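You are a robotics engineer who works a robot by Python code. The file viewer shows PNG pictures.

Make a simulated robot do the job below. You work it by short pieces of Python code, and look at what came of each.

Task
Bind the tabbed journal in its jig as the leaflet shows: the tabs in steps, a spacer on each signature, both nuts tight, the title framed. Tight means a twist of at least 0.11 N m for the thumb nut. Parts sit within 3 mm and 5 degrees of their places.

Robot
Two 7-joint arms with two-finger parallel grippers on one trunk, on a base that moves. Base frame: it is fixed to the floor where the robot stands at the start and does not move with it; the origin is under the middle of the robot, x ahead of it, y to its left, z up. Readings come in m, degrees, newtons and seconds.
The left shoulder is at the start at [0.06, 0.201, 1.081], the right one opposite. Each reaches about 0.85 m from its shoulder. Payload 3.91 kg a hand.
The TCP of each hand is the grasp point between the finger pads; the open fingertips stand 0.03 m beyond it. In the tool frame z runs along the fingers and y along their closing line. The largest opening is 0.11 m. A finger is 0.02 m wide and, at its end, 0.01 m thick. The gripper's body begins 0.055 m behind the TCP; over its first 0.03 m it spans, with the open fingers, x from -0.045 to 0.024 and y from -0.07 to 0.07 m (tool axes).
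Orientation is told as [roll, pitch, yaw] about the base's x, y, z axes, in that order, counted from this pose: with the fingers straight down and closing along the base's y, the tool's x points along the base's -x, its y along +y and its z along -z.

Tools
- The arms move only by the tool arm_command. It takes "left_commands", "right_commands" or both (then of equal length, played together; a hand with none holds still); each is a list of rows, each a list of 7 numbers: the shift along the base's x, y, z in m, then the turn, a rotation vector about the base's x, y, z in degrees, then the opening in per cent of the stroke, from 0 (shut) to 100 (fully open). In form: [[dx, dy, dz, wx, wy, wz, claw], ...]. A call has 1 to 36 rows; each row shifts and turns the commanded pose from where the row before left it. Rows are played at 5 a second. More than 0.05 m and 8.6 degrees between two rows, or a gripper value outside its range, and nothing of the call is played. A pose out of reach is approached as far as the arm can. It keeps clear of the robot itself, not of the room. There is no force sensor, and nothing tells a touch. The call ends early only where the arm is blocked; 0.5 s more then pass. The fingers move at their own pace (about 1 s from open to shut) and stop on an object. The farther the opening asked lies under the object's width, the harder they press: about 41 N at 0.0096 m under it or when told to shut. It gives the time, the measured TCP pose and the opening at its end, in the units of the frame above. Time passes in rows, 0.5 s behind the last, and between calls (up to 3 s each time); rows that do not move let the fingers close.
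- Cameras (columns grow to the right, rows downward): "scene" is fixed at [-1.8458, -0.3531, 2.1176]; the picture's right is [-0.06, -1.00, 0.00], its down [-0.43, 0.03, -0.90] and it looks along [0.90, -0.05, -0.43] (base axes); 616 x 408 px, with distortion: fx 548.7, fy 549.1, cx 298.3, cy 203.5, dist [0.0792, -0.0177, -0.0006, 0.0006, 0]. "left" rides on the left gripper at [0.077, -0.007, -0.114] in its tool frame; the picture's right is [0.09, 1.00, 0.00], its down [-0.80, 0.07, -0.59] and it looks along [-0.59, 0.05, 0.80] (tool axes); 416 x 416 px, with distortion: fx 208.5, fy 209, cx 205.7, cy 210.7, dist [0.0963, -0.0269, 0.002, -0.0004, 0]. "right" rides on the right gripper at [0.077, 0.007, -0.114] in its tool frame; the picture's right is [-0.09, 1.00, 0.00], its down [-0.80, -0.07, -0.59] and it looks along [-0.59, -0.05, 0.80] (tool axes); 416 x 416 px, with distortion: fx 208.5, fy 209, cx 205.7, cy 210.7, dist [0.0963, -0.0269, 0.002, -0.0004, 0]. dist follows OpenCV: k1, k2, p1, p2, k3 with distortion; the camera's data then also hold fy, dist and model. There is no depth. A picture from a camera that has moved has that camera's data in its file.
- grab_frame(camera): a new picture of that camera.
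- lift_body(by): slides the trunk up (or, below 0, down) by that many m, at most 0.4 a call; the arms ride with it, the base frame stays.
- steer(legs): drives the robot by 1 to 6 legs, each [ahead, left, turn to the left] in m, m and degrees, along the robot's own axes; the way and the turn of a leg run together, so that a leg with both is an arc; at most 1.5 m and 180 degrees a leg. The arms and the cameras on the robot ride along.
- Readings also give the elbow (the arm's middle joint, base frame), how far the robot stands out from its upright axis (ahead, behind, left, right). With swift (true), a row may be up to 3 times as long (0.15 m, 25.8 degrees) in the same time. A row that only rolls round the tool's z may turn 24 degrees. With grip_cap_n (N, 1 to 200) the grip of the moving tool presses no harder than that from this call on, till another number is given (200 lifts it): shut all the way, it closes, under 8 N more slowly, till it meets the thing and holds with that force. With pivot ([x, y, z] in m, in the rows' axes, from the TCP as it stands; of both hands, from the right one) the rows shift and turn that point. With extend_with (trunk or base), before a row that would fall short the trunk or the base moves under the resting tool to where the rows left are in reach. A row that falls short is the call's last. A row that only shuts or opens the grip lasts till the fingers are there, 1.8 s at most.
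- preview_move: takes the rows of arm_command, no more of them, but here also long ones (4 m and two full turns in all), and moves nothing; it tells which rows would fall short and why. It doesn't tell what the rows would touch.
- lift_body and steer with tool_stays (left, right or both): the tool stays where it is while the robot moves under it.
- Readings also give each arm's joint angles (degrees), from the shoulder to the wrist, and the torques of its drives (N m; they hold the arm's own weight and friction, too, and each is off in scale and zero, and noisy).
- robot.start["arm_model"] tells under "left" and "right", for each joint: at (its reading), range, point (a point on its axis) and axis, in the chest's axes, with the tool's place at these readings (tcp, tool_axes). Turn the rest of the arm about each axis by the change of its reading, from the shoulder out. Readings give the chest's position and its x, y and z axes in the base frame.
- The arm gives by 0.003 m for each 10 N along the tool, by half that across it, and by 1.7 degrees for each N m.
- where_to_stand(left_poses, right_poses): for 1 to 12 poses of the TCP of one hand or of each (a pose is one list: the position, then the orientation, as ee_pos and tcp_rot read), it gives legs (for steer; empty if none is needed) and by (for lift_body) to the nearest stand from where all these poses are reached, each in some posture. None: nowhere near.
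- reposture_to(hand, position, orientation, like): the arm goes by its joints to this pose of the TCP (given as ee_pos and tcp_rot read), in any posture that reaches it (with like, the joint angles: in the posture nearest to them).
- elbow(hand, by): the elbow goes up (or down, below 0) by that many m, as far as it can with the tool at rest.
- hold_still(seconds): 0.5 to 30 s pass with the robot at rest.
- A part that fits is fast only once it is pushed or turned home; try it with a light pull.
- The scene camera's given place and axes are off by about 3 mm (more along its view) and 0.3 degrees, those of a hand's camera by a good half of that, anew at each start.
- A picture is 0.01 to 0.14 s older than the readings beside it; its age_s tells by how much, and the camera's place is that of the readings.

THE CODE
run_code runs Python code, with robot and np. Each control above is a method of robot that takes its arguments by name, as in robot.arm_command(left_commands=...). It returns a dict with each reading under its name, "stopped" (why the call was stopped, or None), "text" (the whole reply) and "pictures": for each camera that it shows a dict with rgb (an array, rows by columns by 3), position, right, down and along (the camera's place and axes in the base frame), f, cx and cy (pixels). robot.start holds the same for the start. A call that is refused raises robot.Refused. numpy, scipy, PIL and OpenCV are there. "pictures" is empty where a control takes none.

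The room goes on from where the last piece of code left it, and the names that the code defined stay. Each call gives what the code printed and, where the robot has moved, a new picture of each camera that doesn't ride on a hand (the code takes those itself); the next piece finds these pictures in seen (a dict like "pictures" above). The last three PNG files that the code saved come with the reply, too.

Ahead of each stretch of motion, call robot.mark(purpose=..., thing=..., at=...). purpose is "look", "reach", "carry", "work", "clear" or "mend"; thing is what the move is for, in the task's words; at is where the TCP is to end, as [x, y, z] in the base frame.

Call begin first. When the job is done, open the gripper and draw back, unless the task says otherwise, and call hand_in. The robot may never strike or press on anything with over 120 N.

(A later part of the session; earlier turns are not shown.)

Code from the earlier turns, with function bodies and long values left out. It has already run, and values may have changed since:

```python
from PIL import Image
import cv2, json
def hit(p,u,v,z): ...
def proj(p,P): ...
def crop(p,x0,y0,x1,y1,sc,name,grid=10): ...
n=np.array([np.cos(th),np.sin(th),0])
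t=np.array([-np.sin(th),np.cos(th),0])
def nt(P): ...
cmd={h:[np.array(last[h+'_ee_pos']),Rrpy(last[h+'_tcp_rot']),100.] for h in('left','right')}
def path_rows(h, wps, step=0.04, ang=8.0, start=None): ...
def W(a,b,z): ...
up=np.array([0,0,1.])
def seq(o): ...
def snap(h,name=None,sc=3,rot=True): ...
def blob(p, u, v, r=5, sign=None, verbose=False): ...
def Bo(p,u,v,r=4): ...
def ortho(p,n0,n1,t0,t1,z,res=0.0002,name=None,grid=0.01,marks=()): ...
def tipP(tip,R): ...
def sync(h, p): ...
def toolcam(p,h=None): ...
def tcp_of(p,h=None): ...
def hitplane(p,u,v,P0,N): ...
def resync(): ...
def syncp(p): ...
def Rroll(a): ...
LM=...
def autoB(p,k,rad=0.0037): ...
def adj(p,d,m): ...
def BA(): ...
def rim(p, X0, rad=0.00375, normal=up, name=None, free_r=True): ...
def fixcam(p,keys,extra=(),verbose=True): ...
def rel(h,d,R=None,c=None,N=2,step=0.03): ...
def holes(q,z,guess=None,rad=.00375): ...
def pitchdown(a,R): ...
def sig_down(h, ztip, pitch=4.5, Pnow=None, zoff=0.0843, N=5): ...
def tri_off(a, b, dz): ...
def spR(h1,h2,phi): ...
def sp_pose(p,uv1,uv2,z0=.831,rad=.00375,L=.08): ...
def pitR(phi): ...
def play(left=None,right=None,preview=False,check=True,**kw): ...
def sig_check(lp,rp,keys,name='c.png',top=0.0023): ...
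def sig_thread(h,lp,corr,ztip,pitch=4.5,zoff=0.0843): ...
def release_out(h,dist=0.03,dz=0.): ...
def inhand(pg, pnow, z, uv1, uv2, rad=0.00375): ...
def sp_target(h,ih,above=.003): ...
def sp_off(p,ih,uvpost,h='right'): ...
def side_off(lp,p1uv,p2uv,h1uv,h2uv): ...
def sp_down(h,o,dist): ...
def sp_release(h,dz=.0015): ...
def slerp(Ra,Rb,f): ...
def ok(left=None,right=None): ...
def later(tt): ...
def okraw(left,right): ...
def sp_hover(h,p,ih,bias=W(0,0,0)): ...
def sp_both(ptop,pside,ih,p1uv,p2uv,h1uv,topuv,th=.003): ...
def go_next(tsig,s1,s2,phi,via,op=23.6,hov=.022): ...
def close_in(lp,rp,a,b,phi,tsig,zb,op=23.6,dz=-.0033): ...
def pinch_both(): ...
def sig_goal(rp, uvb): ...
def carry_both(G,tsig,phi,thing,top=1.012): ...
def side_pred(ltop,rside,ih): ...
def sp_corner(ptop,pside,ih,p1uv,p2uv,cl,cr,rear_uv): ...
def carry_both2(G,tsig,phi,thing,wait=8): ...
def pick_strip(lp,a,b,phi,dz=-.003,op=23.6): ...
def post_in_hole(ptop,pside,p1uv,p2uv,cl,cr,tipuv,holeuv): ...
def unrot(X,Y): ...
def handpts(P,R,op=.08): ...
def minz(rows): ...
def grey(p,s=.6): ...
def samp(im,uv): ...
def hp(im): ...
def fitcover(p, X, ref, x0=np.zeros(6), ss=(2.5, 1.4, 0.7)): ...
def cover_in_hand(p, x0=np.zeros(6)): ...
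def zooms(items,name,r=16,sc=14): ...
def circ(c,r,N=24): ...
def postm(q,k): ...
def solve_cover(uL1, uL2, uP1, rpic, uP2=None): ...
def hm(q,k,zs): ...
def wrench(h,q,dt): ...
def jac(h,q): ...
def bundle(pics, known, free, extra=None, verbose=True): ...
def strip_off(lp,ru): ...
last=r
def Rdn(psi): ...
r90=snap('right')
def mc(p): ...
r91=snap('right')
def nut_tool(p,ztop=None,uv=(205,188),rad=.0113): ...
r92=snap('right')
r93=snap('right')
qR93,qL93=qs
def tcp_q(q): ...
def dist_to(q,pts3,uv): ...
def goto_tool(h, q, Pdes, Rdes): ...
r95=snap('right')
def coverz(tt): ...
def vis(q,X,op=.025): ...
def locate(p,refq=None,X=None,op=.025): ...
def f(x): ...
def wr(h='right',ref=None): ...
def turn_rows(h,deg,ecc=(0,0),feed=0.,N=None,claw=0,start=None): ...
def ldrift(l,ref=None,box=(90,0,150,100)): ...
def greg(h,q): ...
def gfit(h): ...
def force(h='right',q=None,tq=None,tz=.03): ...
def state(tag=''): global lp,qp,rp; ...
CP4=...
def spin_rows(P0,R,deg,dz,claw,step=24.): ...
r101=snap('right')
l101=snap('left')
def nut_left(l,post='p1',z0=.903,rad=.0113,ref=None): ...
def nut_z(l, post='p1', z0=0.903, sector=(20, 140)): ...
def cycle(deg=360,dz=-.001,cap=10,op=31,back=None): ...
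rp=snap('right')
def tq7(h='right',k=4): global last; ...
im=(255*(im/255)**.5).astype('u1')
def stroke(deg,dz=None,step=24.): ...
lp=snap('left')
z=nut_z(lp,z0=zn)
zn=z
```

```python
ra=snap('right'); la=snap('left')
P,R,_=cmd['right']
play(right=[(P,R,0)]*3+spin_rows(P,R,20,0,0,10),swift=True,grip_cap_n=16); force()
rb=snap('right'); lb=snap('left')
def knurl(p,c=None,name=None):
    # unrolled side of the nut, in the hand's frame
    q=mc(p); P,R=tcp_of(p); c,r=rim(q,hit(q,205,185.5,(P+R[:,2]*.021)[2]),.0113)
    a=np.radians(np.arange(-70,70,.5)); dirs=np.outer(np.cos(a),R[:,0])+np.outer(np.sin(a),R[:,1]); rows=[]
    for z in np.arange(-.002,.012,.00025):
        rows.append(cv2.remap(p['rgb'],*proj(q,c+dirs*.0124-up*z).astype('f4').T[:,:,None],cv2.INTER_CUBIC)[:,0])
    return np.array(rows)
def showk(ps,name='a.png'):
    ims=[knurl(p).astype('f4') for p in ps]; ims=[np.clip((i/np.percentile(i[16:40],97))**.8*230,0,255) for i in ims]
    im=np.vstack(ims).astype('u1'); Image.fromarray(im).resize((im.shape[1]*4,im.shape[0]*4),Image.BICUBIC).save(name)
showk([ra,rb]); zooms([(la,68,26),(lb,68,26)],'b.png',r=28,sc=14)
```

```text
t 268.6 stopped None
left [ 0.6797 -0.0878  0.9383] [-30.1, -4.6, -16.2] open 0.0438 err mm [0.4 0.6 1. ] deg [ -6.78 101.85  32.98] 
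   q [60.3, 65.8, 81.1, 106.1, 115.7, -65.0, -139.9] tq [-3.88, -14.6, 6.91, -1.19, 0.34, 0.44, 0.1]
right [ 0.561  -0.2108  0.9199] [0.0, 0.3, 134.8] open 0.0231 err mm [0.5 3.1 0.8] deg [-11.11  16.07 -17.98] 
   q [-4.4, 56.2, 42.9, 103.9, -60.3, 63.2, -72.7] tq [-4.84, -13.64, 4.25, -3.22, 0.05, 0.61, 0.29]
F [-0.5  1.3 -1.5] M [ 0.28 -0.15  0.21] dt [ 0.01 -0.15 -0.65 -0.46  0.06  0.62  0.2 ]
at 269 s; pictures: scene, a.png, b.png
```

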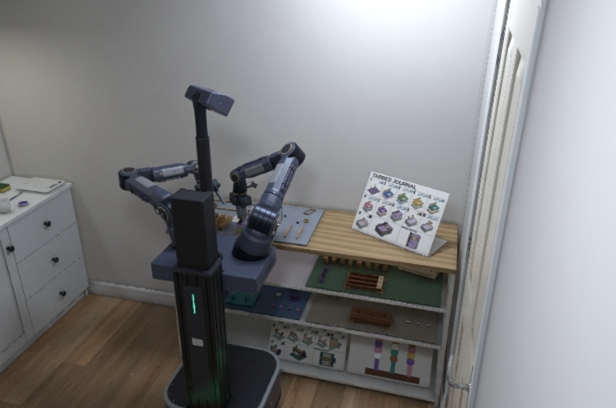

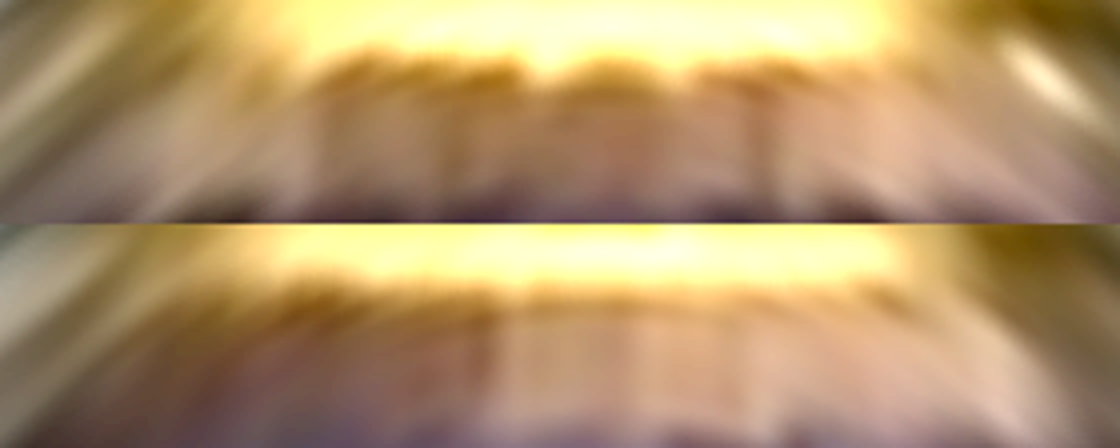

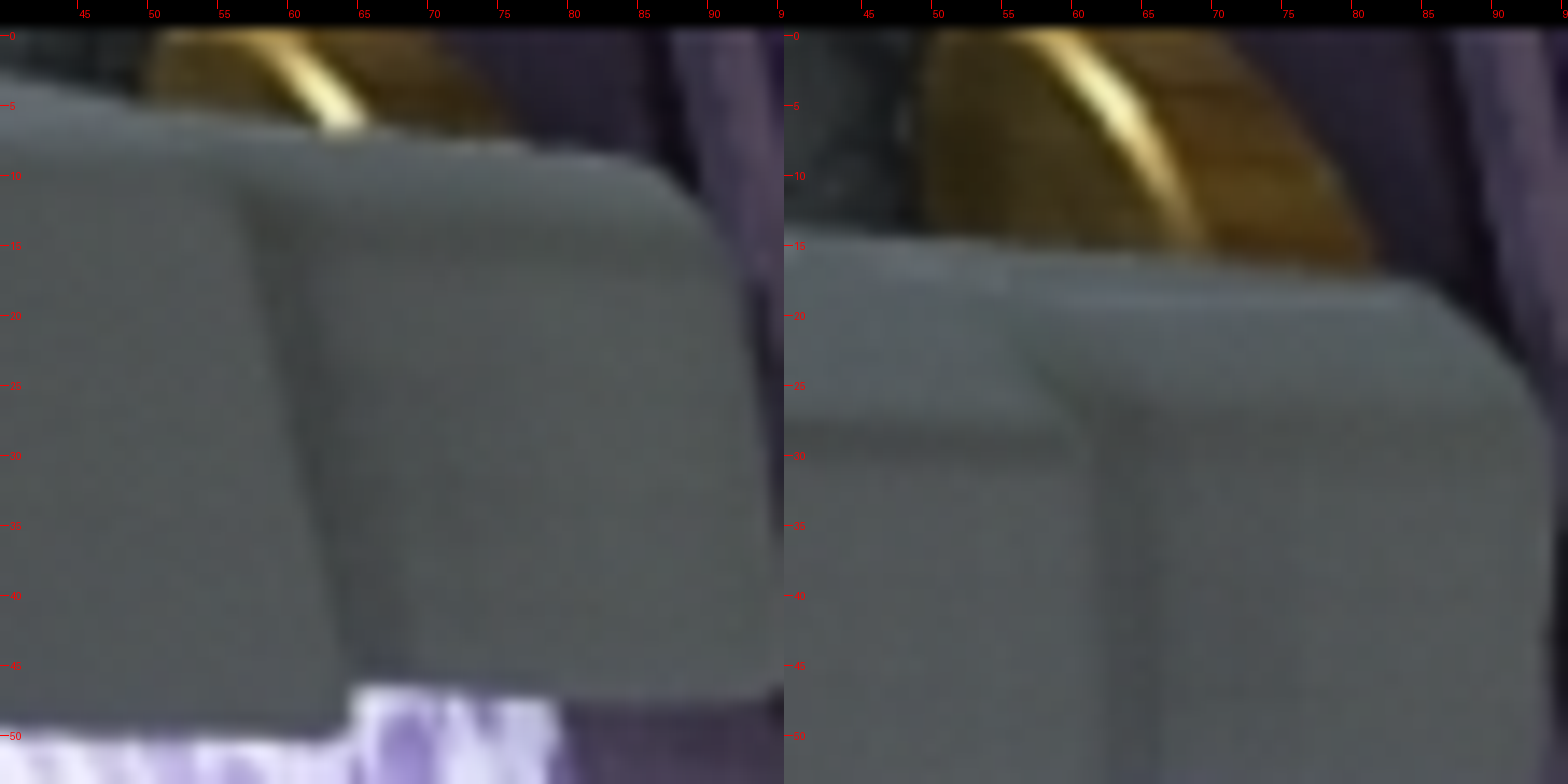

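```python
P,R,_=cmd['right']; hv=W(.7604,-.3056,.8435+.021+.018)+W(.0005,0,.001)
robot.mark(purpose='reach',thing='thumb nut',at=(hv-up*.018).round(3).tolist())
rows=[(P,R,33)]+path_rows('right',[(P+up*.022,None,33,2),(W(.66,-.13,.95),Rdn(160),33),(W(.745,-.285,.91),Rdn(170),33),(hv,Rdn(170),33,2)],step=.045)
rows.append(rows[-1]); print(len(rows),minz(rows))
play(right=rows)
r103=snap('right'); l103=snap('left'); crop(r103,120,100,300,245,6,'a.png',grid=10); print(nut_z(l103,z0=.902))
im=l103['rgb'][0:140,0:140].astype('f4'); im=(255*(im/255)**.7).astype('u1'); Image.fromarray(im).resize((140*7,140*7),Image.BICUBIC).save('b.png')
```

```text
14 0.854
t 272.1 stopped None
left [ 0.6788 -0.0887  0.9383] [-29.9, -4.7, -16.2] open 0.0438 err mm [-0.5 -0.3  1. ] deg [ -6.73 101.66  33.11] 
   q [60.4, 65.8, 81.1, 106.2, 115.6, -64.9, -139.9] tq [-3.4, -14.79, 7.06, -0.87, 0.34, 0.43, 0.03]
right [ 0.622  -0.5334  0.8851] [-0.4, -0.3, 151.4] open 0.0362 err mm [-0.8  0.   1.6] deg [-15.31  12.52 -18.26] 
   q [31.5, 56.8, 44.2, 81.3, -62.3, 68.1, -139.7] tq [-5.85, -16.78, 5.23, -2.5, -0.06, -0.07, 0.12]
0.9009
at 272 s; pictures: scene, a.png, b.png
```

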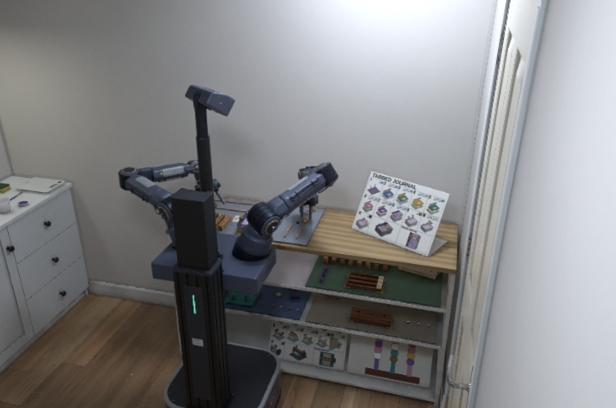

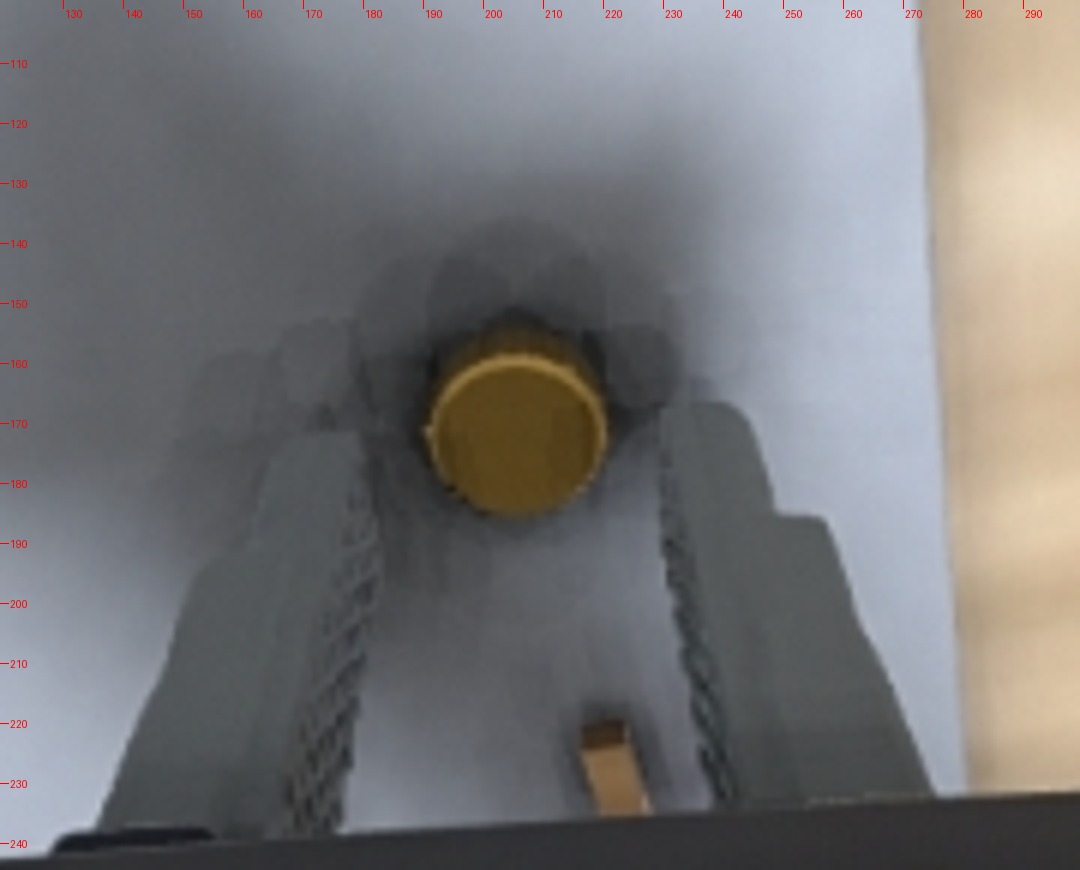

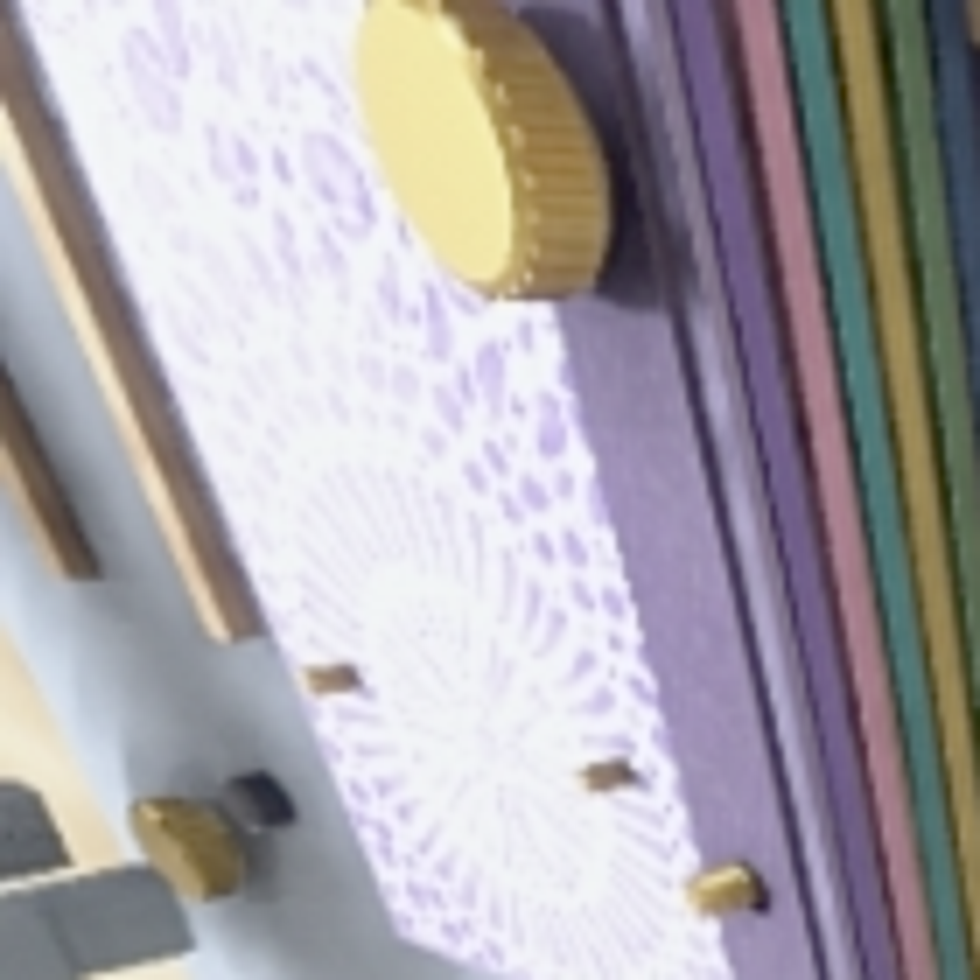

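```python
def nut_fit(p,uv,z,R0=11.35):
    q=mc(p); P,R=tcp_of(p)
    for i in range(3):
        c,r=rim(q,hit(q,*uv,z),.01135); uv=proj(q,c)[0]; z=q['position'][2]-(q['position'][2]-z)*R0/r
    c=hit(q,*uv,z); print('nut top',nt(c),'tool mm',(R.T@(c-P)*1000).round(2)); return c,R.T@(c-P)
for p_,uv,z in((r90,(205,176),.842),(r91,(204.5,184),.842),(r92,(204.5,184),.842),(r93,(205,184),.91),(r95,(205,184),.908),(r101,(204,183),.904),(rb,(205,186),.90),(r103,(206,173),.843)): c,ct=nut_fit(p_,uv,z)
```

```text
nut top [ 0.8026 -0.2784  0.8384] tool mm [-4.23  0.11 44.72]
nut top [ 0.8029 -0.2798  0.8428] tool mm [ 0.87  0.08 22.57]
nut top [ 0.8036 -0.2805  0.8425] tool mm [ 1.11  0.22 21.68]
nut top [ 0.5888 -0.032   0.9123] tool mm [ 2.03  0.42 19.53]
nut top [ 0.5991 -0.0217  0.9074] tool mm [ 1.16  0.9  21.3 ]
nut top [ 0.601  -0.02    0.9054] tool mm [ 2.56  0.3  21.67]
nut top [ 0.5972 -0.0199  0.899 ] tool mm [-1.08  0.49 20.45]
nut top [ 0.764  -0.3057  0.8474] tool mm [ 3.35  0.77 36.96]
at 272 s; pictures: none, as the robot has not moved
```

```python
def nut_at(p,uv,z):
    q=mc(p); P,R=tcp_of(p); c,r=rim(q,hit(q,*uv,z),.01135); ct=R.T@(c-P); print('nut',nt(c),round(r,2),'tool mm',(ct*1000).round(2),proj(q,c)); return c,ct,R
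c,ct,R=nut_at(r103,(206,173),.8443)
d=R@(ct-np.array([.0003,.0004,.0215])); print(nt(d))
Pc=cmd['right'][0]+d
play(right=path_rows('right',[(Pc+up*.008,None,33,2),(Pc,None,33,2)]))
r104=snap('right'); c,ct,R=nut_at(r104,(205,185),.8443)
zooms([(r104,205,183)],'a.png',r=32,sc=12)
```

```text
nut [ 0.7626 -0.3053  0.8443] 11.54 tool mm [ 1.9   0.65 40.07] [[205.1147 172.3157]]
[ 0.0014 -0.0004 -0.0186]
t 273.2 stopped None
left [ 0.679  -0.0887  0.9382] [-29.9, -4.7, -16.2] open 0.0438 err mm [-0.3 -0.3  0.9] deg [ -6.73 101.66  33.11] 
   q [60.4, 65.8, 81.1, 106.2, 115.6, -64.9, -139.9] tq [-3.51, -14.4, 7.14, -0.87, 0.33, 0.41, 0.05]
right [ 0.6246 -0.5339  0.8669] [-0.4, -0.3, 151.4] open 0.0362 err mm [0.6 0.4 2. ] deg [-15.31  12.52 -18.26] 
   q [31.3, 58.7, 42.9, 80.8, -63.4, 66.4, -139.4] tq [-5.88, -16.66, 5.25, -2.65, -0.04, -0.05, 0.12]
nut [ 0.7637 -0.3058  0.8443] 11.67 tool mm [ 0.18  1.14 21.57] [[205.9242 185.502 ]]
at 273 s; pictures: scene, a.png
```

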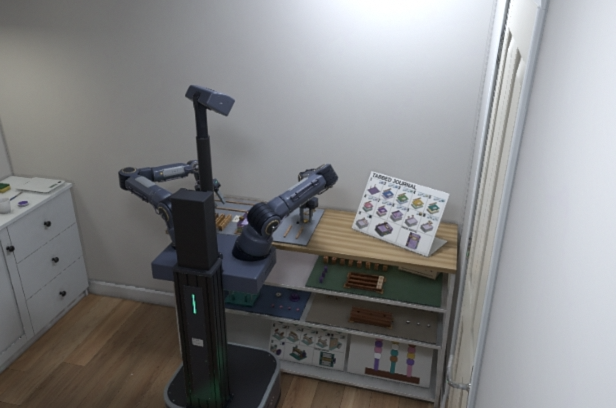

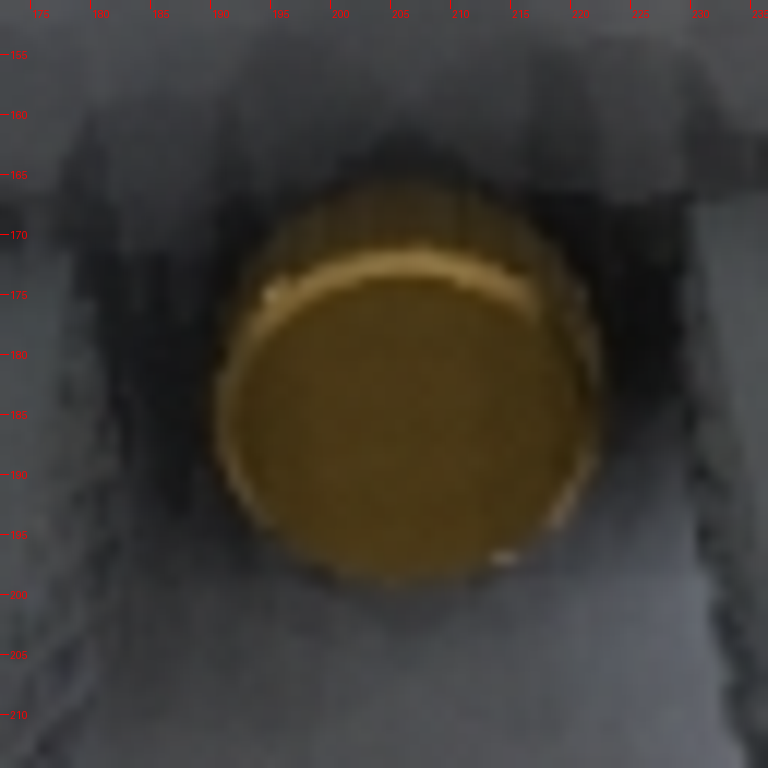

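```python
P,R,_=cmd['right']; P=P+R[:,1]*.0005
play(right=[(P,R,0)],grip_cap_n=20,quiet=True); print(last['right_opening'])
r105=snap('right'); c,ct,R=nut_at(r105,(205,185),.8443); nutT2=ct.copy()
syncp(r105); P=cmd['right'][0]; psi=235
tg=LM['p2']+up*(.014+.003)-Rdn(psi)@nutT2+W(-.0003,-.0008,.001)
robot.mark(purpose='carry',thing='thumb nut',at=(LM['p2']+up*.03).round(3).tolist())
rows=path_rows('right',[(P+up*.02,None,0,2),(W(.745,-.25,.935),Rdn(185),0),(W(.685,-.05,.945),Rdn(227),0),(tg,Rdn(psi),0,3)],step=.04)
print(len(rows),minz(rows)); play(right=rows)
r106=snap('right'); l106=snap('left')
crop(r106,100,40,400,250,4,'a.png',grid=20); crop(l106,50,80,140,160,10,'b.png',grid=5)
```

```text
0.0231
nut [ 0.7628 -0.3069  0.8443] 11.44 tool mm [ 0.19  1.06 21.5 ] [[205.8155 185.543 ]]
13 0.846
t 277.4 stopped None
left [ 0.6792 -0.0874  0.9383] [-30.1, -4.6, -16.2] open 0.0438 err mm [-0.1  1.   1. ] deg [ -6.78 101.85  32.98] 
   q [60.4, 65.8, 81.1, 106.2, 115.6, -65.0, -139.9] tq [-3.47, -14.23, 6.97, -1.06, 0.38, 0.44, 0.07]
right [ 0.6357 -0.2354  0.9345] [0.3, 0.0, -143.6] open 0.0231 err mm [-0.4  1.6  0.4] deg [-18.1   -9.29 -18.33] 
   q [1.4, 65.5, 53.0, 87.4, -66.7, 77.0, -163.7] tq [-5.82, -14.91, 5.68, -2.77, 0.0, -0.07, 0.12]
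at 277 s; pictures: scene, a.png, b.png
```

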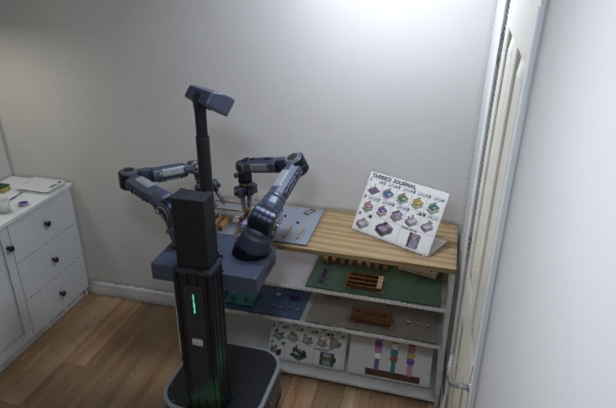

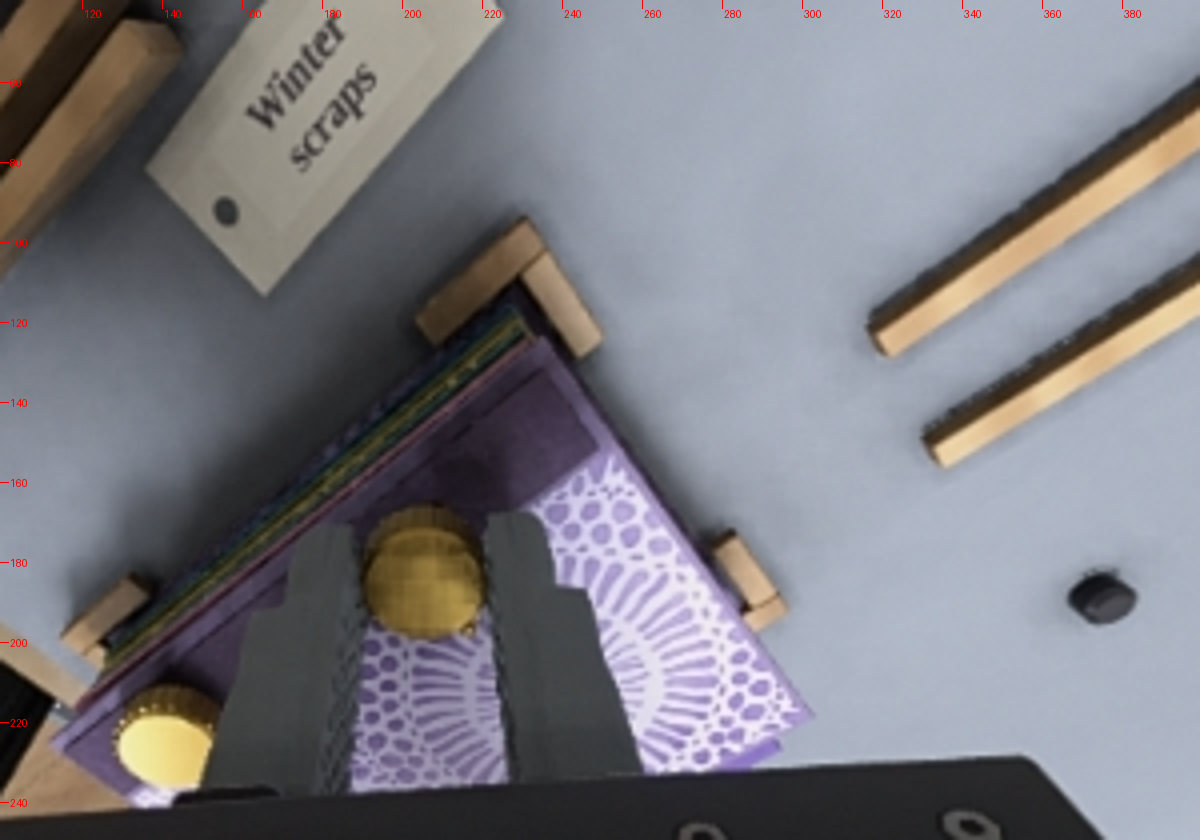

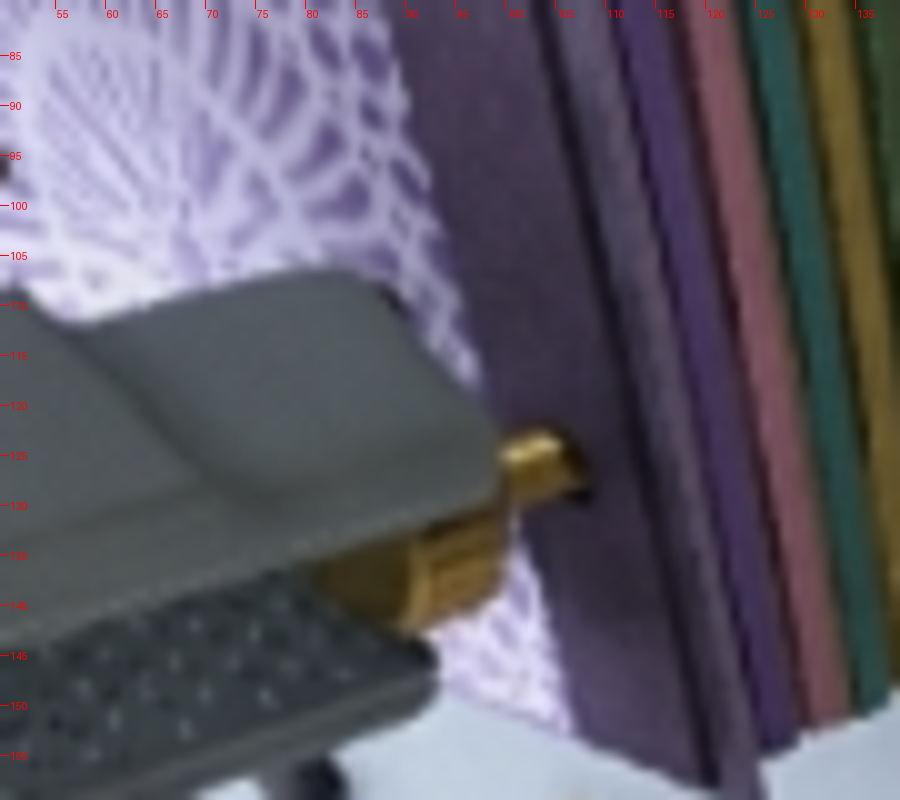

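```python
LM['n1']=W(.5998,-.0201,.9005)
qa=locate(r106,X=CP4)
qb=fixcam(r106,'k1 k2',[('n1',proj(mc(r106),rim(mc(r106),hit(mc(r106),141,226,.9005),.0113)[0])[0])])
d=ldrift(l106,box=(95,0,150,100))
for q_ in(qa,qb):
    P,R=tcp_q(q_); c,r=rim(q_,P+R@nutT2,.0113); print('tcp',nt(P),nt(R[:,2]),'nut top',nt(c),r,'to post',nt(LM['p2']-c)*1000,'k1',proj(q_,LM['k1']),autoB(q_,'k1',.0026),'n1',proj(q_,LM['n1']))
P,R=tcp_q(qa); c,r=rim(qa,P+R@nutT2,.0113)
zooms([(l106,90,132,proj(qL93,circ(c,.0113,40))+d,proj(qL93,circ(c-up*.0098,.0126,40))+d),(r106,141,224,proj(qa,circ(LM['n1'],.0113,30)))],'a.png',r=20,sc=18)
```

```text
fit [-0.57  1.68  0.68 -4.84 -3.82 -7.42] corr 0.904
fix [-1.2  1.5 -0.2 -1.5 -1.  -0. ] res [-0.3  0.3  0.  -0.1  0.  -0.2]
tcp [ 0.6775 -0.0186  0.9342] [ 0.0001 -0.0011 -1.    ] nut top [ 0.6776 -0.0189  0.9127] 11.581801593712495 to post [  2.1742  -1.3043 -18.1444] k1 [[156.5881  92.7471]] (np.float64(156.0492274856027), np.float64(92.47144277042977)) n1 [[141.284  226.8564]]
tcp [ 0.677  -0.0188  0.9333] [ 0.0039 -0.0034 -1.    ] nut top [ 0.6771 -0.0201  0.9118] 10.945335611599958 to post [  2.742   -0.0738 -17.2081] k1 [[155.7664  92.7711]] (np.float64(156.0492274856027), np.float64(92.47144277042977)) n1 [[141.514  227.6877]]
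at 277 s; pictures: a.png
```

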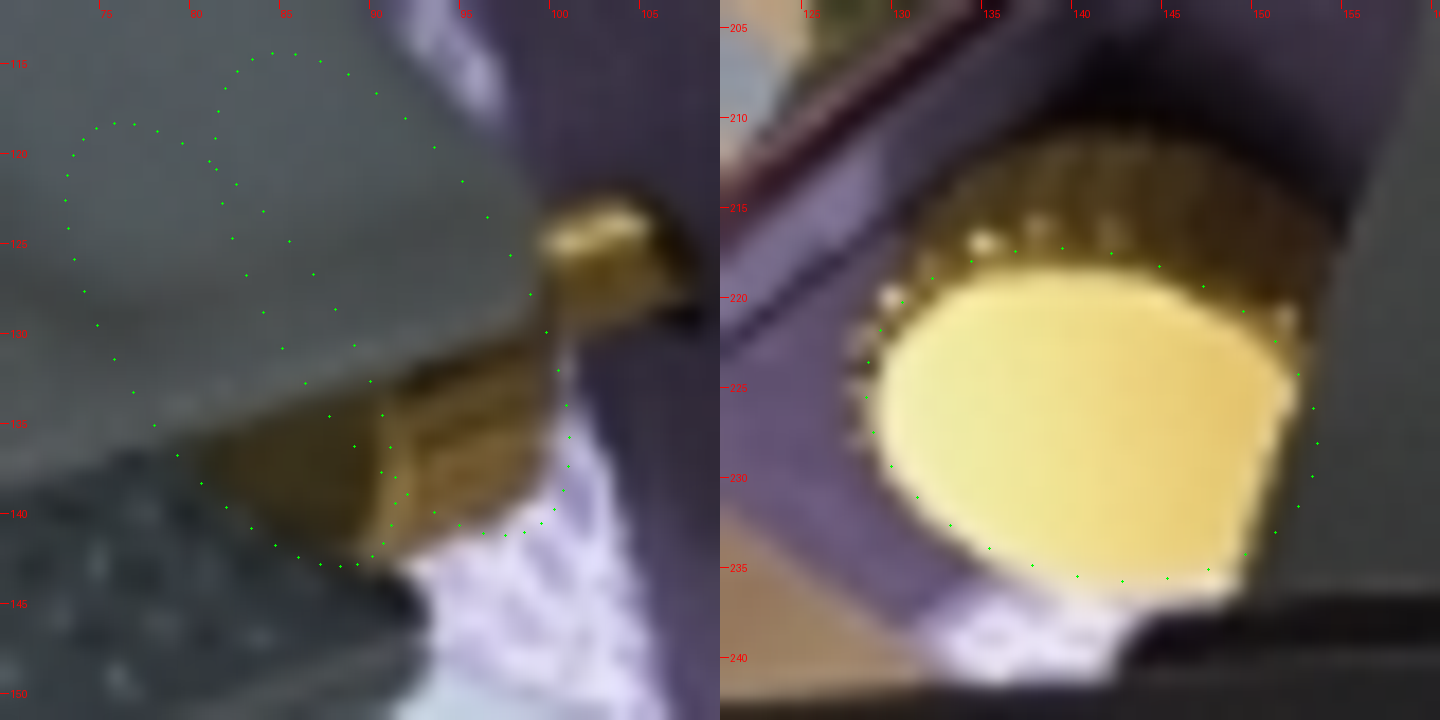

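```python
robot.mark(purpose='work',thing='thumb nut',at=(LM['p2']+up*.028).round(3).tolist())
play(right=rel('right',W(.0024,-.0008,-.0025),N=2))
def where2(p,uv=(205.8,185.5)):
    out=[]
    for q_ in(locate(p,X=CP4),fixcam(p,'k1 k2',[('n1',proj(mc(p),rim(mc(p),LM['n1']+W(.001,-.001,0),.0108)[0])[0])])):
        P,R=tcp_q(q_); c=P+R@nutT2; print('nut top',nt(c),'to post',(nt(LM['p2']-c)*1000).round(1),'axis',nt(R[:,2])); out.append(c)
    return out
r107=snap('right'); l107=snap('left'); ca,cb=where2(r107); c=(ca+cb)/2; d=ldrift(l107,box=(95,0,150,100))
zooms([(l107,92,132,proj(qL93,circ(c,.0113,40))+d,proj(qL93,circ(c-up*.0098,.0126,40))+d),(r107,205,184)],'a.png',r=20,sc=18)
```

```text
t 278.1 stopped None
left [ 0.6791 -0.0875  0.9383] [-30.1, -4.6, -16.3] open 0.0438 err mm [-0.2  0.9  1. ] deg [ -6.69 101.85  32.91] 
   q [60.4, 65.8, 81.1, 106.2, 115.7, -65.0, -139.9] tq [-3.45, -14.57, 7.05, -0.99, 0.34, 0.45, 0.12]
right [ 0.6369 -0.2373  0.9326] [0.3, 0.0, -143.7] open 0.0231 err mm [-1.2  1.2  1. ] deg [-18.11  -9.28 -18.43] 
   q [1.6, 65.7, 52.8, 87.2, -66.8, 76.7, -164.0] tq [-6.33, -14.96, 5.67, -2.81, -0.06, -0.03, 0.03]
fit [-0.9   1.61 -1.15 -0.95  6.58 -7.18] corr 0.894
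fix [-0.2  0.8 -2.1 -1.   0.3  0.1] res [-0.2  0.1  0.   0.   0.1 -0.3]
nut top [ 0.6801 -0.0202  0.9099] to post [ -0.3  -0.  -15.3] axis [ 0.0101  0.0002 -0.9999]
nut top [ 0.6798 -0.0207  0.9094] to post [ -0.    0.5 -14.8] axis [ 0.0041 -0.0018 -1.    ]
at 278 s; pictures: scene, a.png
```

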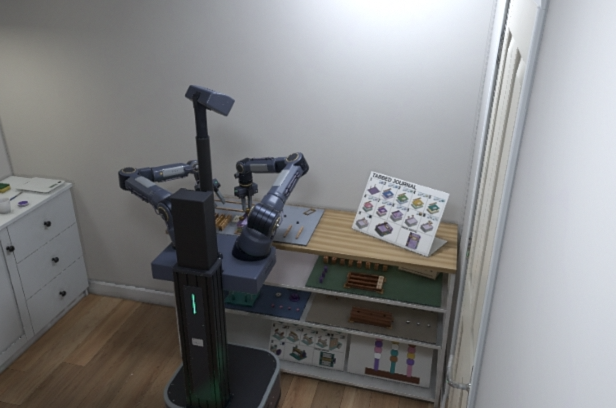

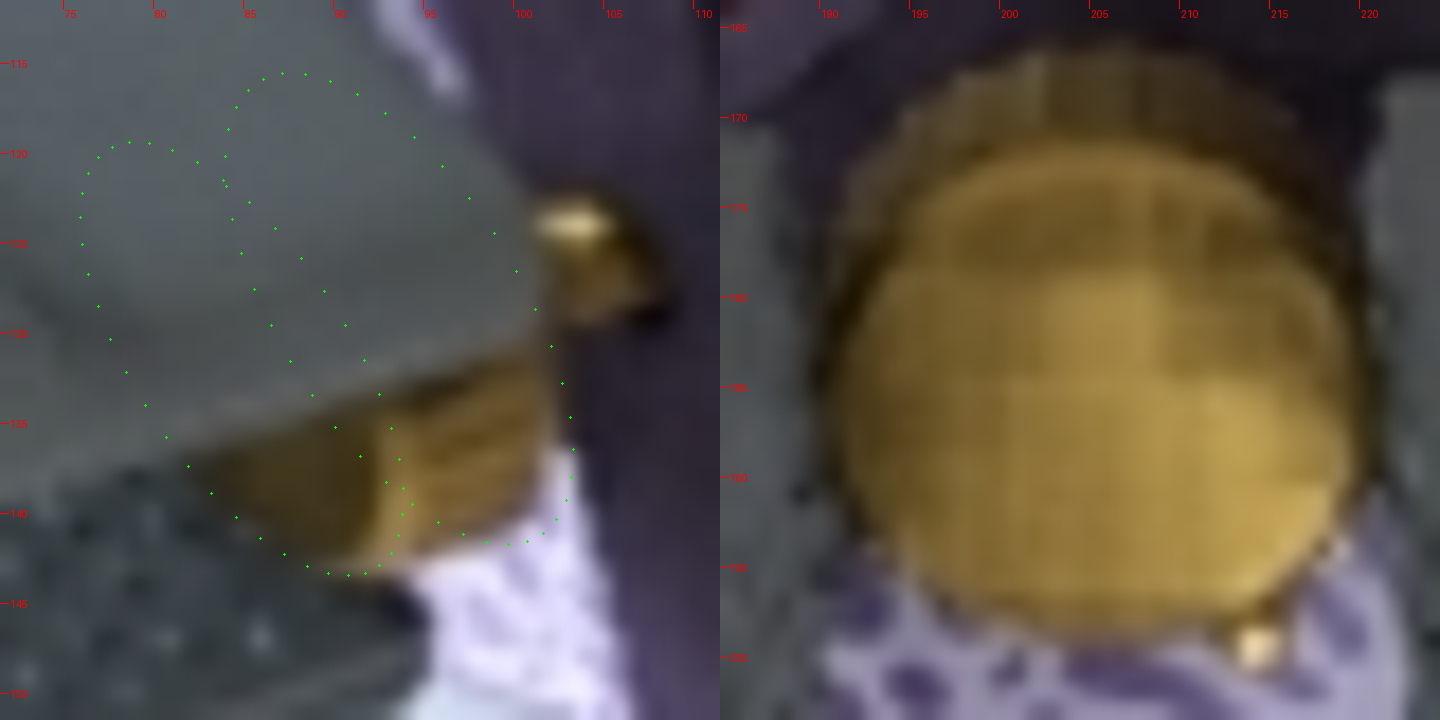

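```python
play(right=rel('right',W(-.0002,0,-.0066),N=4)); force()
r108=snap('right'); l108=snap('left'); ca,cb=where2(r108); c=(ca+cb)/2; d=ldrift(l108,box=(95,0,150,100))
zooms([(l108,96,130,proj(qL93,circ(c,.0113,40))+d,proj(qL93,circ(c-up*.0098,.0126,40))+d),(r108,205,184)],'a.png',r=20,sc=18)
```

```text
t 279.1 stopped None
left [ 0.679  -0.0875  0.9384] [-30.1, -4.7, -16.3] open 0.0438 err mm [-0.3  0.9  1.1] deg [ -6.74 101.77  32.87] 
   q [60.4, 65.8, 81.1, 106.2, 115.6, -64.9, -139.9] tq [-4.15, -13.98, 6.79, -1.36, 0.29, 0.48, 0.09]
right [ 0.6368 -0.2371  0.9279] [0.2, 0.1, -143.7] open 0.0231 err mm [-1.1  1.4  2.9] deg [-17.97  -9.28 -18.45] 
   q [1.6, 66.3, 52.4, 87.1, -67.2, 76.2, -164.0] tq [-4.8, -13.93, 4.89, -2.05, 0.01, -0.13, 0.04]
F [-0.5  0.1  3.8] M [-0.11 -0.1  -0.05] dt [ 0.87  1.49 -0.93  0.28  0.01 -0.09 -0.05]
fit [-0.37  1.78  0.33 -0.84  4.03 -7.52] corr 0.895
fix [-0.   0.6 -0.4 -1.2  0.2 -0.8] res [-0.2  0.1 -0.  -0.1  0.1 -0.1]
nut top [ 0.6806 -0.0194  0.9053] to post [ -0.8  -0.8 -10.7] axis [ 0.0075  0.0012 -1.    ]
nut top [ 0.6804 -0.0203  0.9048] to post [ -0.6   0.1 -10.2] axis [ 0.0038  0.0003 -1.    ]
at 279 s; pictures: scene, a.png
```

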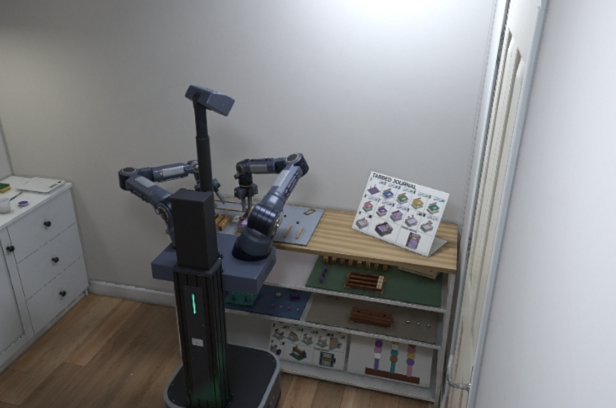

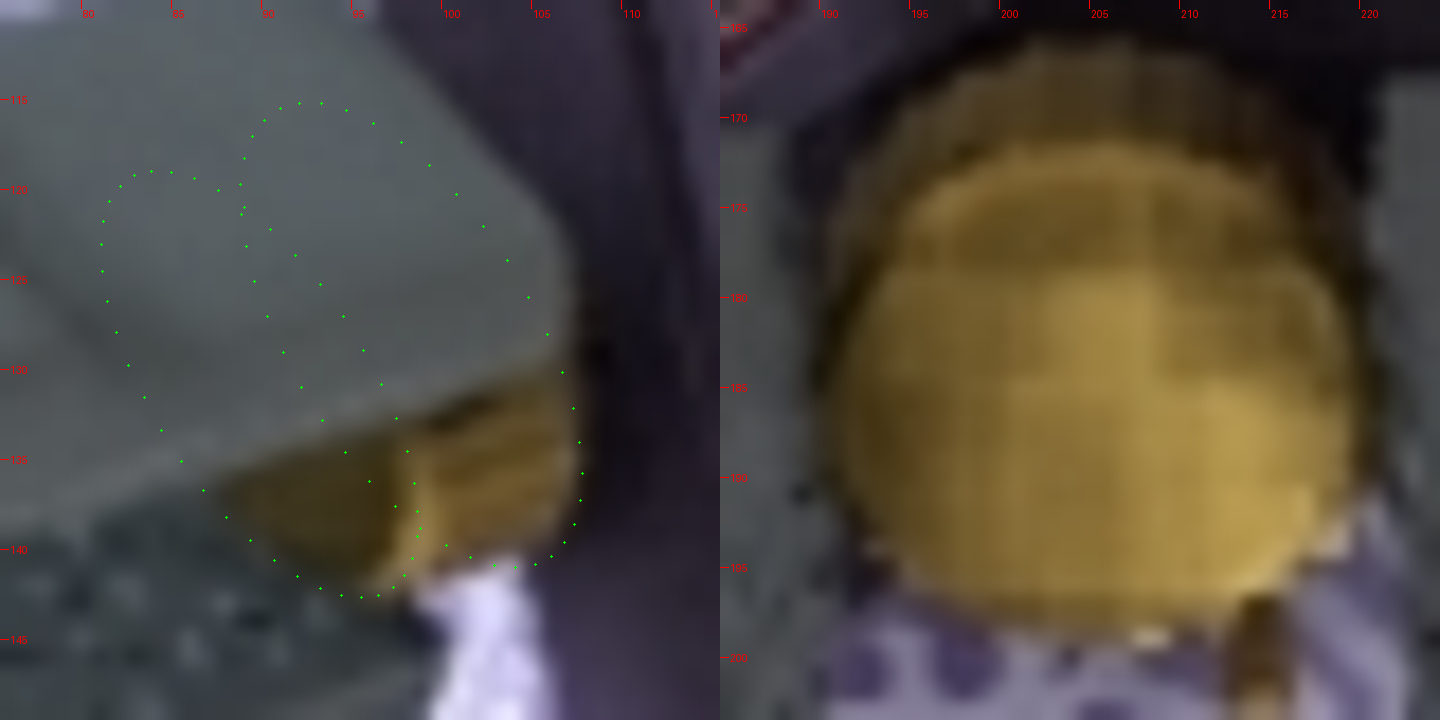

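```python
stroke(360,-.0026,step=15)
r109=snap('right'); ca,cb=where2(r109)
P,R,_=cmd['right']; play(right=[(P+up*.0015,R,0),(P+up*.0028,R,0)],quiet=True); force()
r110=snap('right'); l110=snap('left'); ca,cb=where2(r110); c=(ca+cb)/2; d=ldrift(l110,box=(95,0,150,100))
zooms([(l110,96,130,proj(qL93,circ(c,.0113,40))+d,proj(qL93,circ(c-up*.0098,.0126,40))+d),(r110,205,184)],'a.png',r=20,sc=18)
```

```text
t 284.3 q7 159.7 tq7 0.12 op 0.0231 F [ 0.4 -0.2  6.6] M [-0.02  0.03  0.04] dt [ 0.41  2.99 -0.43  1.7   0.12  0.02  0.03]
fit [ -1.79   1.68   1.16  -4.92   2.74 -10.87] corr 0.903
fix [-0.5  1.3  0.7 -2.3 -0.9 -1.2] res [-0.2  0.  -0.1 -0.1  0.2  0.1]
nut top [ 0.6807 -0.0199  0.9038] to post [-0.9 -0.3 -9.2] axis [ 0.0067  0.0089 -0.9999]
nut top [ 0.6811 -0.0198  0.9037] to post [-1.3 -0.4 -9.1] axis [ 0.0042  0.0052 -1.    ]
F [ 2.3  1.5 -1.5] M [-0.04  0.09  0.01] dt [-0.29 -0.43 -0.28  0.82  0.02  0.52  0.01]
fit [ -1.83   1.62   1.49  -6.38   3.54 -10.31] corr 0.897
fix [-0.4  1.5  0.5 -1.7 -0.7 -0.2] res [-0.2  0.   0.  -0.   0.   0. ]
nut top [ 0.6806 -0.0198  0.9041] to post [-0.8 -0.4 -9.5] axis [ 0.0068  0.011  -0.9999]
nut top [ 0.681  -0.0198  0.9036] to post [-1.2 -0.4 -9. ] axis [ 0.0043  0.0051 -1.    ]
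at 285 s; pictures: scene, a.png
```

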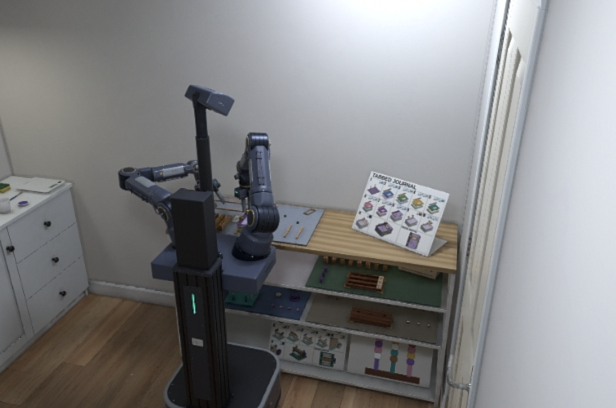

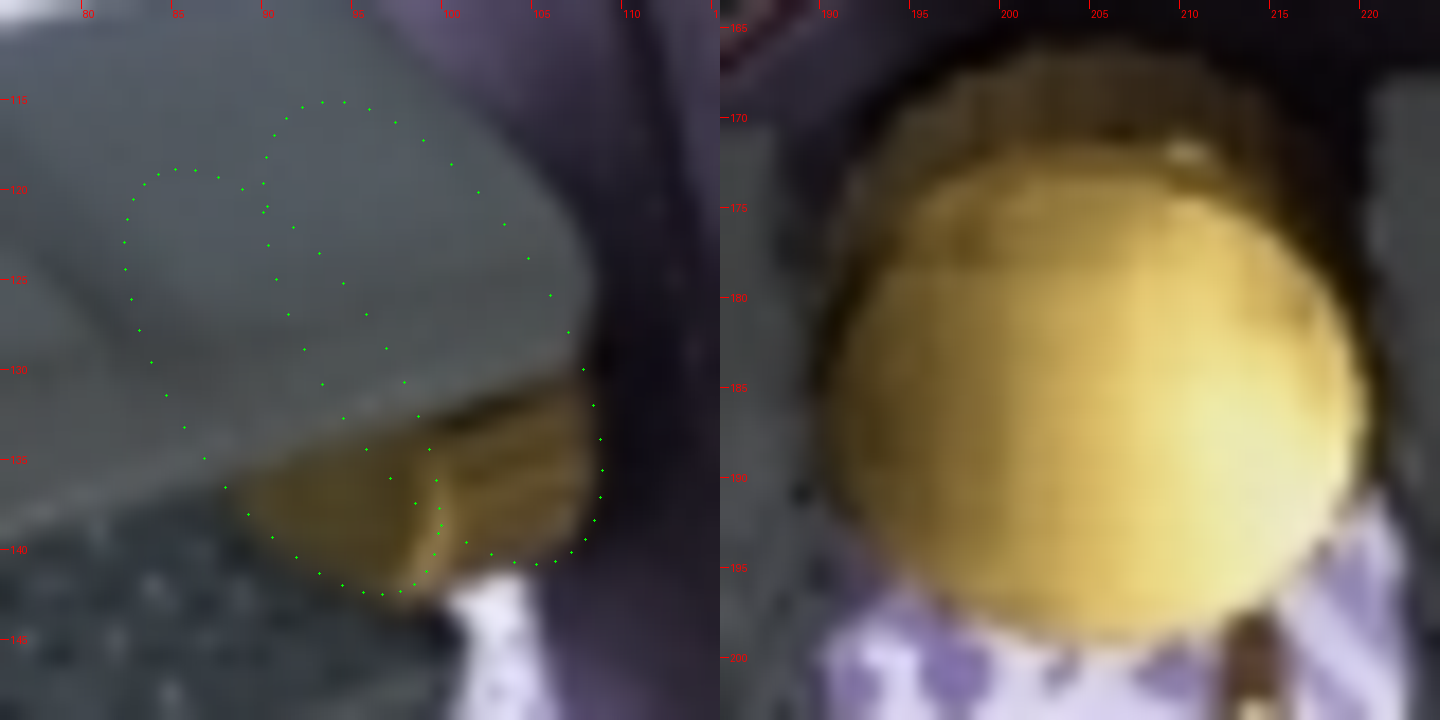

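```python
def cycle(deg=360,dz=-.001,cap=10,op=31,back=None,rise=0.):
    P,R,_=cmd['right']; b=spin_rows(P,R,-(back or deg),rise,op); P1,R1,_=b[-1]
    play(right=[(P,R,op)]+b+[(P1,R1,0)]+spin_rows(P1,R1,deg,dz,0),swift=True,grip_cap_n=cap,quiet=True)
    print('t',last['clock'],'q7',last['right_joint angles'][6],'tq7',last['right_joint torques'][6],'op',last['right_opening'],'z',last['right_ee_pos'][2],end=' '); return force()
def nut2_z(l,z0):
    d=ldrift(l,box=(95,0,150,100)); im=l['rgb'].astype('f4'); a=np.radians(np.linspace(-40,60,40)); dirs=np.outer(np.cos(a),n)+np.outer(np.sin(a),t)
    zs=np.arange(z0-.0025,z0+.0015,.0001); sc=[]
    for z in zs:
        c=W(.6803,-.0202,z); S=[cv2.remap(im,*(proj(qL93,c+dirs*r_-up*dz_)+d).astype('f4').T[:,:,None],cv2.INTER_CUBIC)[:,0].sum(1) for r_,dz_ in((.0105,0),(.0119,.0006))]
        sc.append(np.abs(S[0]-S[1]).mean())
    return zs[int(np.argmax(sc))].round(4)
print(nut2_z(l108,.906),nut2_z(l110,.905)); zn=nut2_z(l110,.905); L2=[l110]
for i in range(3):
    F,M=cycle(rise=.001 if i==0 else 0.,cap=10 if i<2 else 14); lp=snap('left'); L2.append(lp); z=nut2_z(lp,zn); print('nut z',z)
    stop=last['right_joint torques'][6]>.19 or np.abs(F).max()>8; zn=z
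    if stop: break
rp=snap('right'); zooms([(l,100,130) for l in L2],'a.png',r=20,sc=14)
```

```text
0.9061 0.9044
t 293.2 q7 159.7 tq7 0.12 op 0.0231 z 0.9256 F [-0.3  0.  -1.5] M [0.05 0.07 0.02] dt [-0.32 -0.75 -0.15 -0.47 -0.1  -0.1   0.03]
nut z 0.9032
t 301.2 q7 159.7 tq7 0.12 op 0.0234 z 0.925 F [-1.1 -0.2  2.2] M [ 0.01 -0.06  0.04] dt [ 0.13  1.04 -0.66  0.06 -0.01 -0.17  0.03]
nut z 0.9023
t 309.5 q7 159.4 tq7 0.24 op 0.0233 z 0.9241 F [-1.1  0.1  2.4] M [ 0.02 -0.24  0.15] dt [ 1.07  1.35 -0.3   0.11  0.08  0.04  0.15]
nut z 0.9011
at 310 s; pictures: scene, a.png
```

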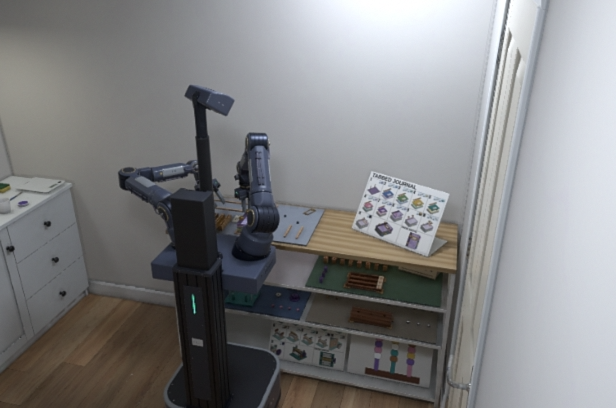

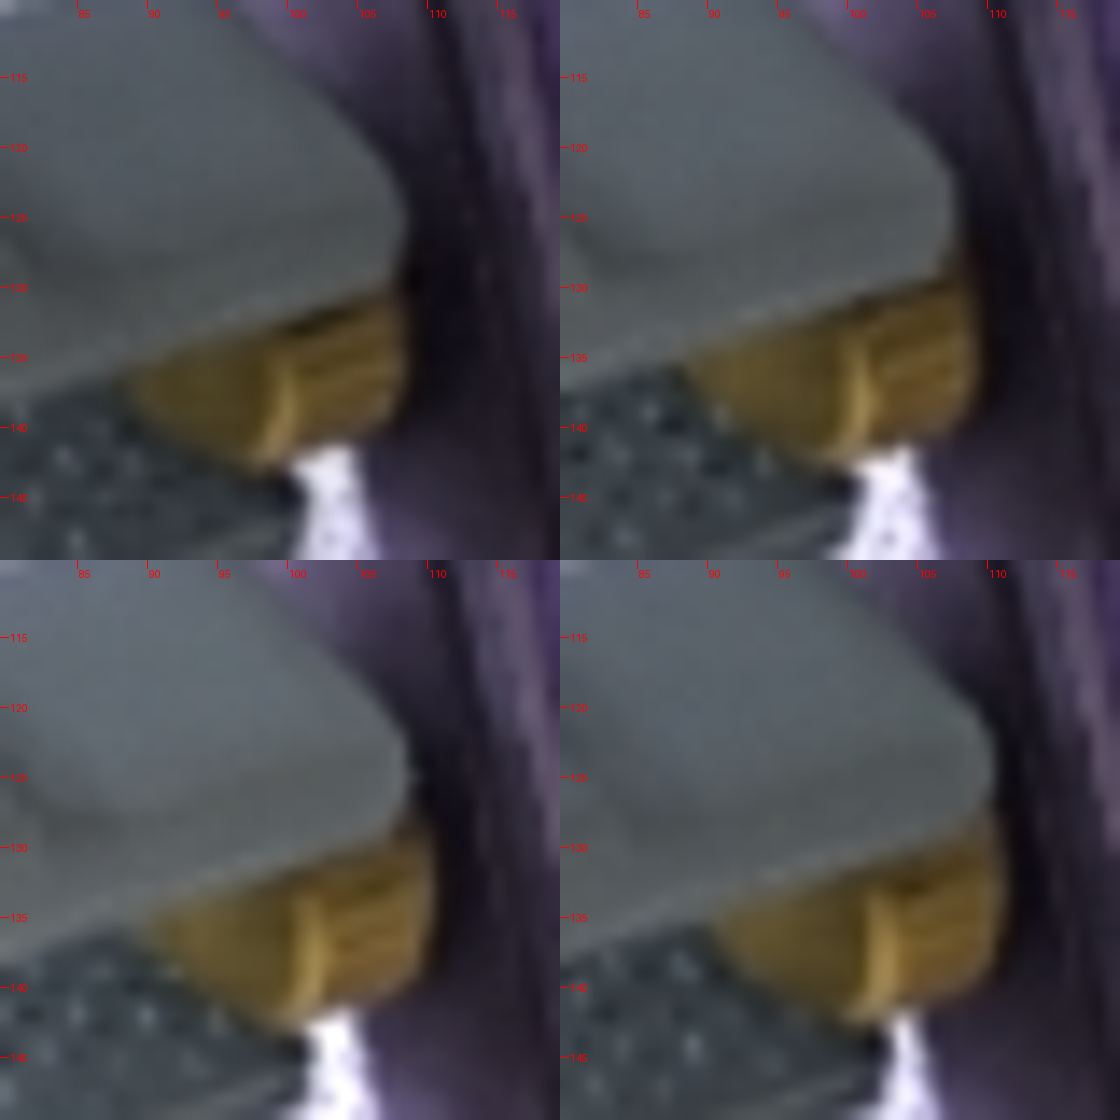

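```python
cycle(50,0,cap=17,back=146)
ra=snap('right'); la=snap('left'); print(nut2_z(la,.902))
zooms([(la,100,130),(ra,205,184)],'a.png',r=22,sc=14)
```

```text
t 313.8 q7 78.9 tq7 0.19 op 0.0233 z 0.9235 F [-1.  -1.4 -0.7] M [ 0.04 -0.18  0.11] dt [-0.24  0.02  0.42 -0.81  0.2  -0.23  0.1 ]
0.9034
at 314 s; pictures: scene, a.png
```

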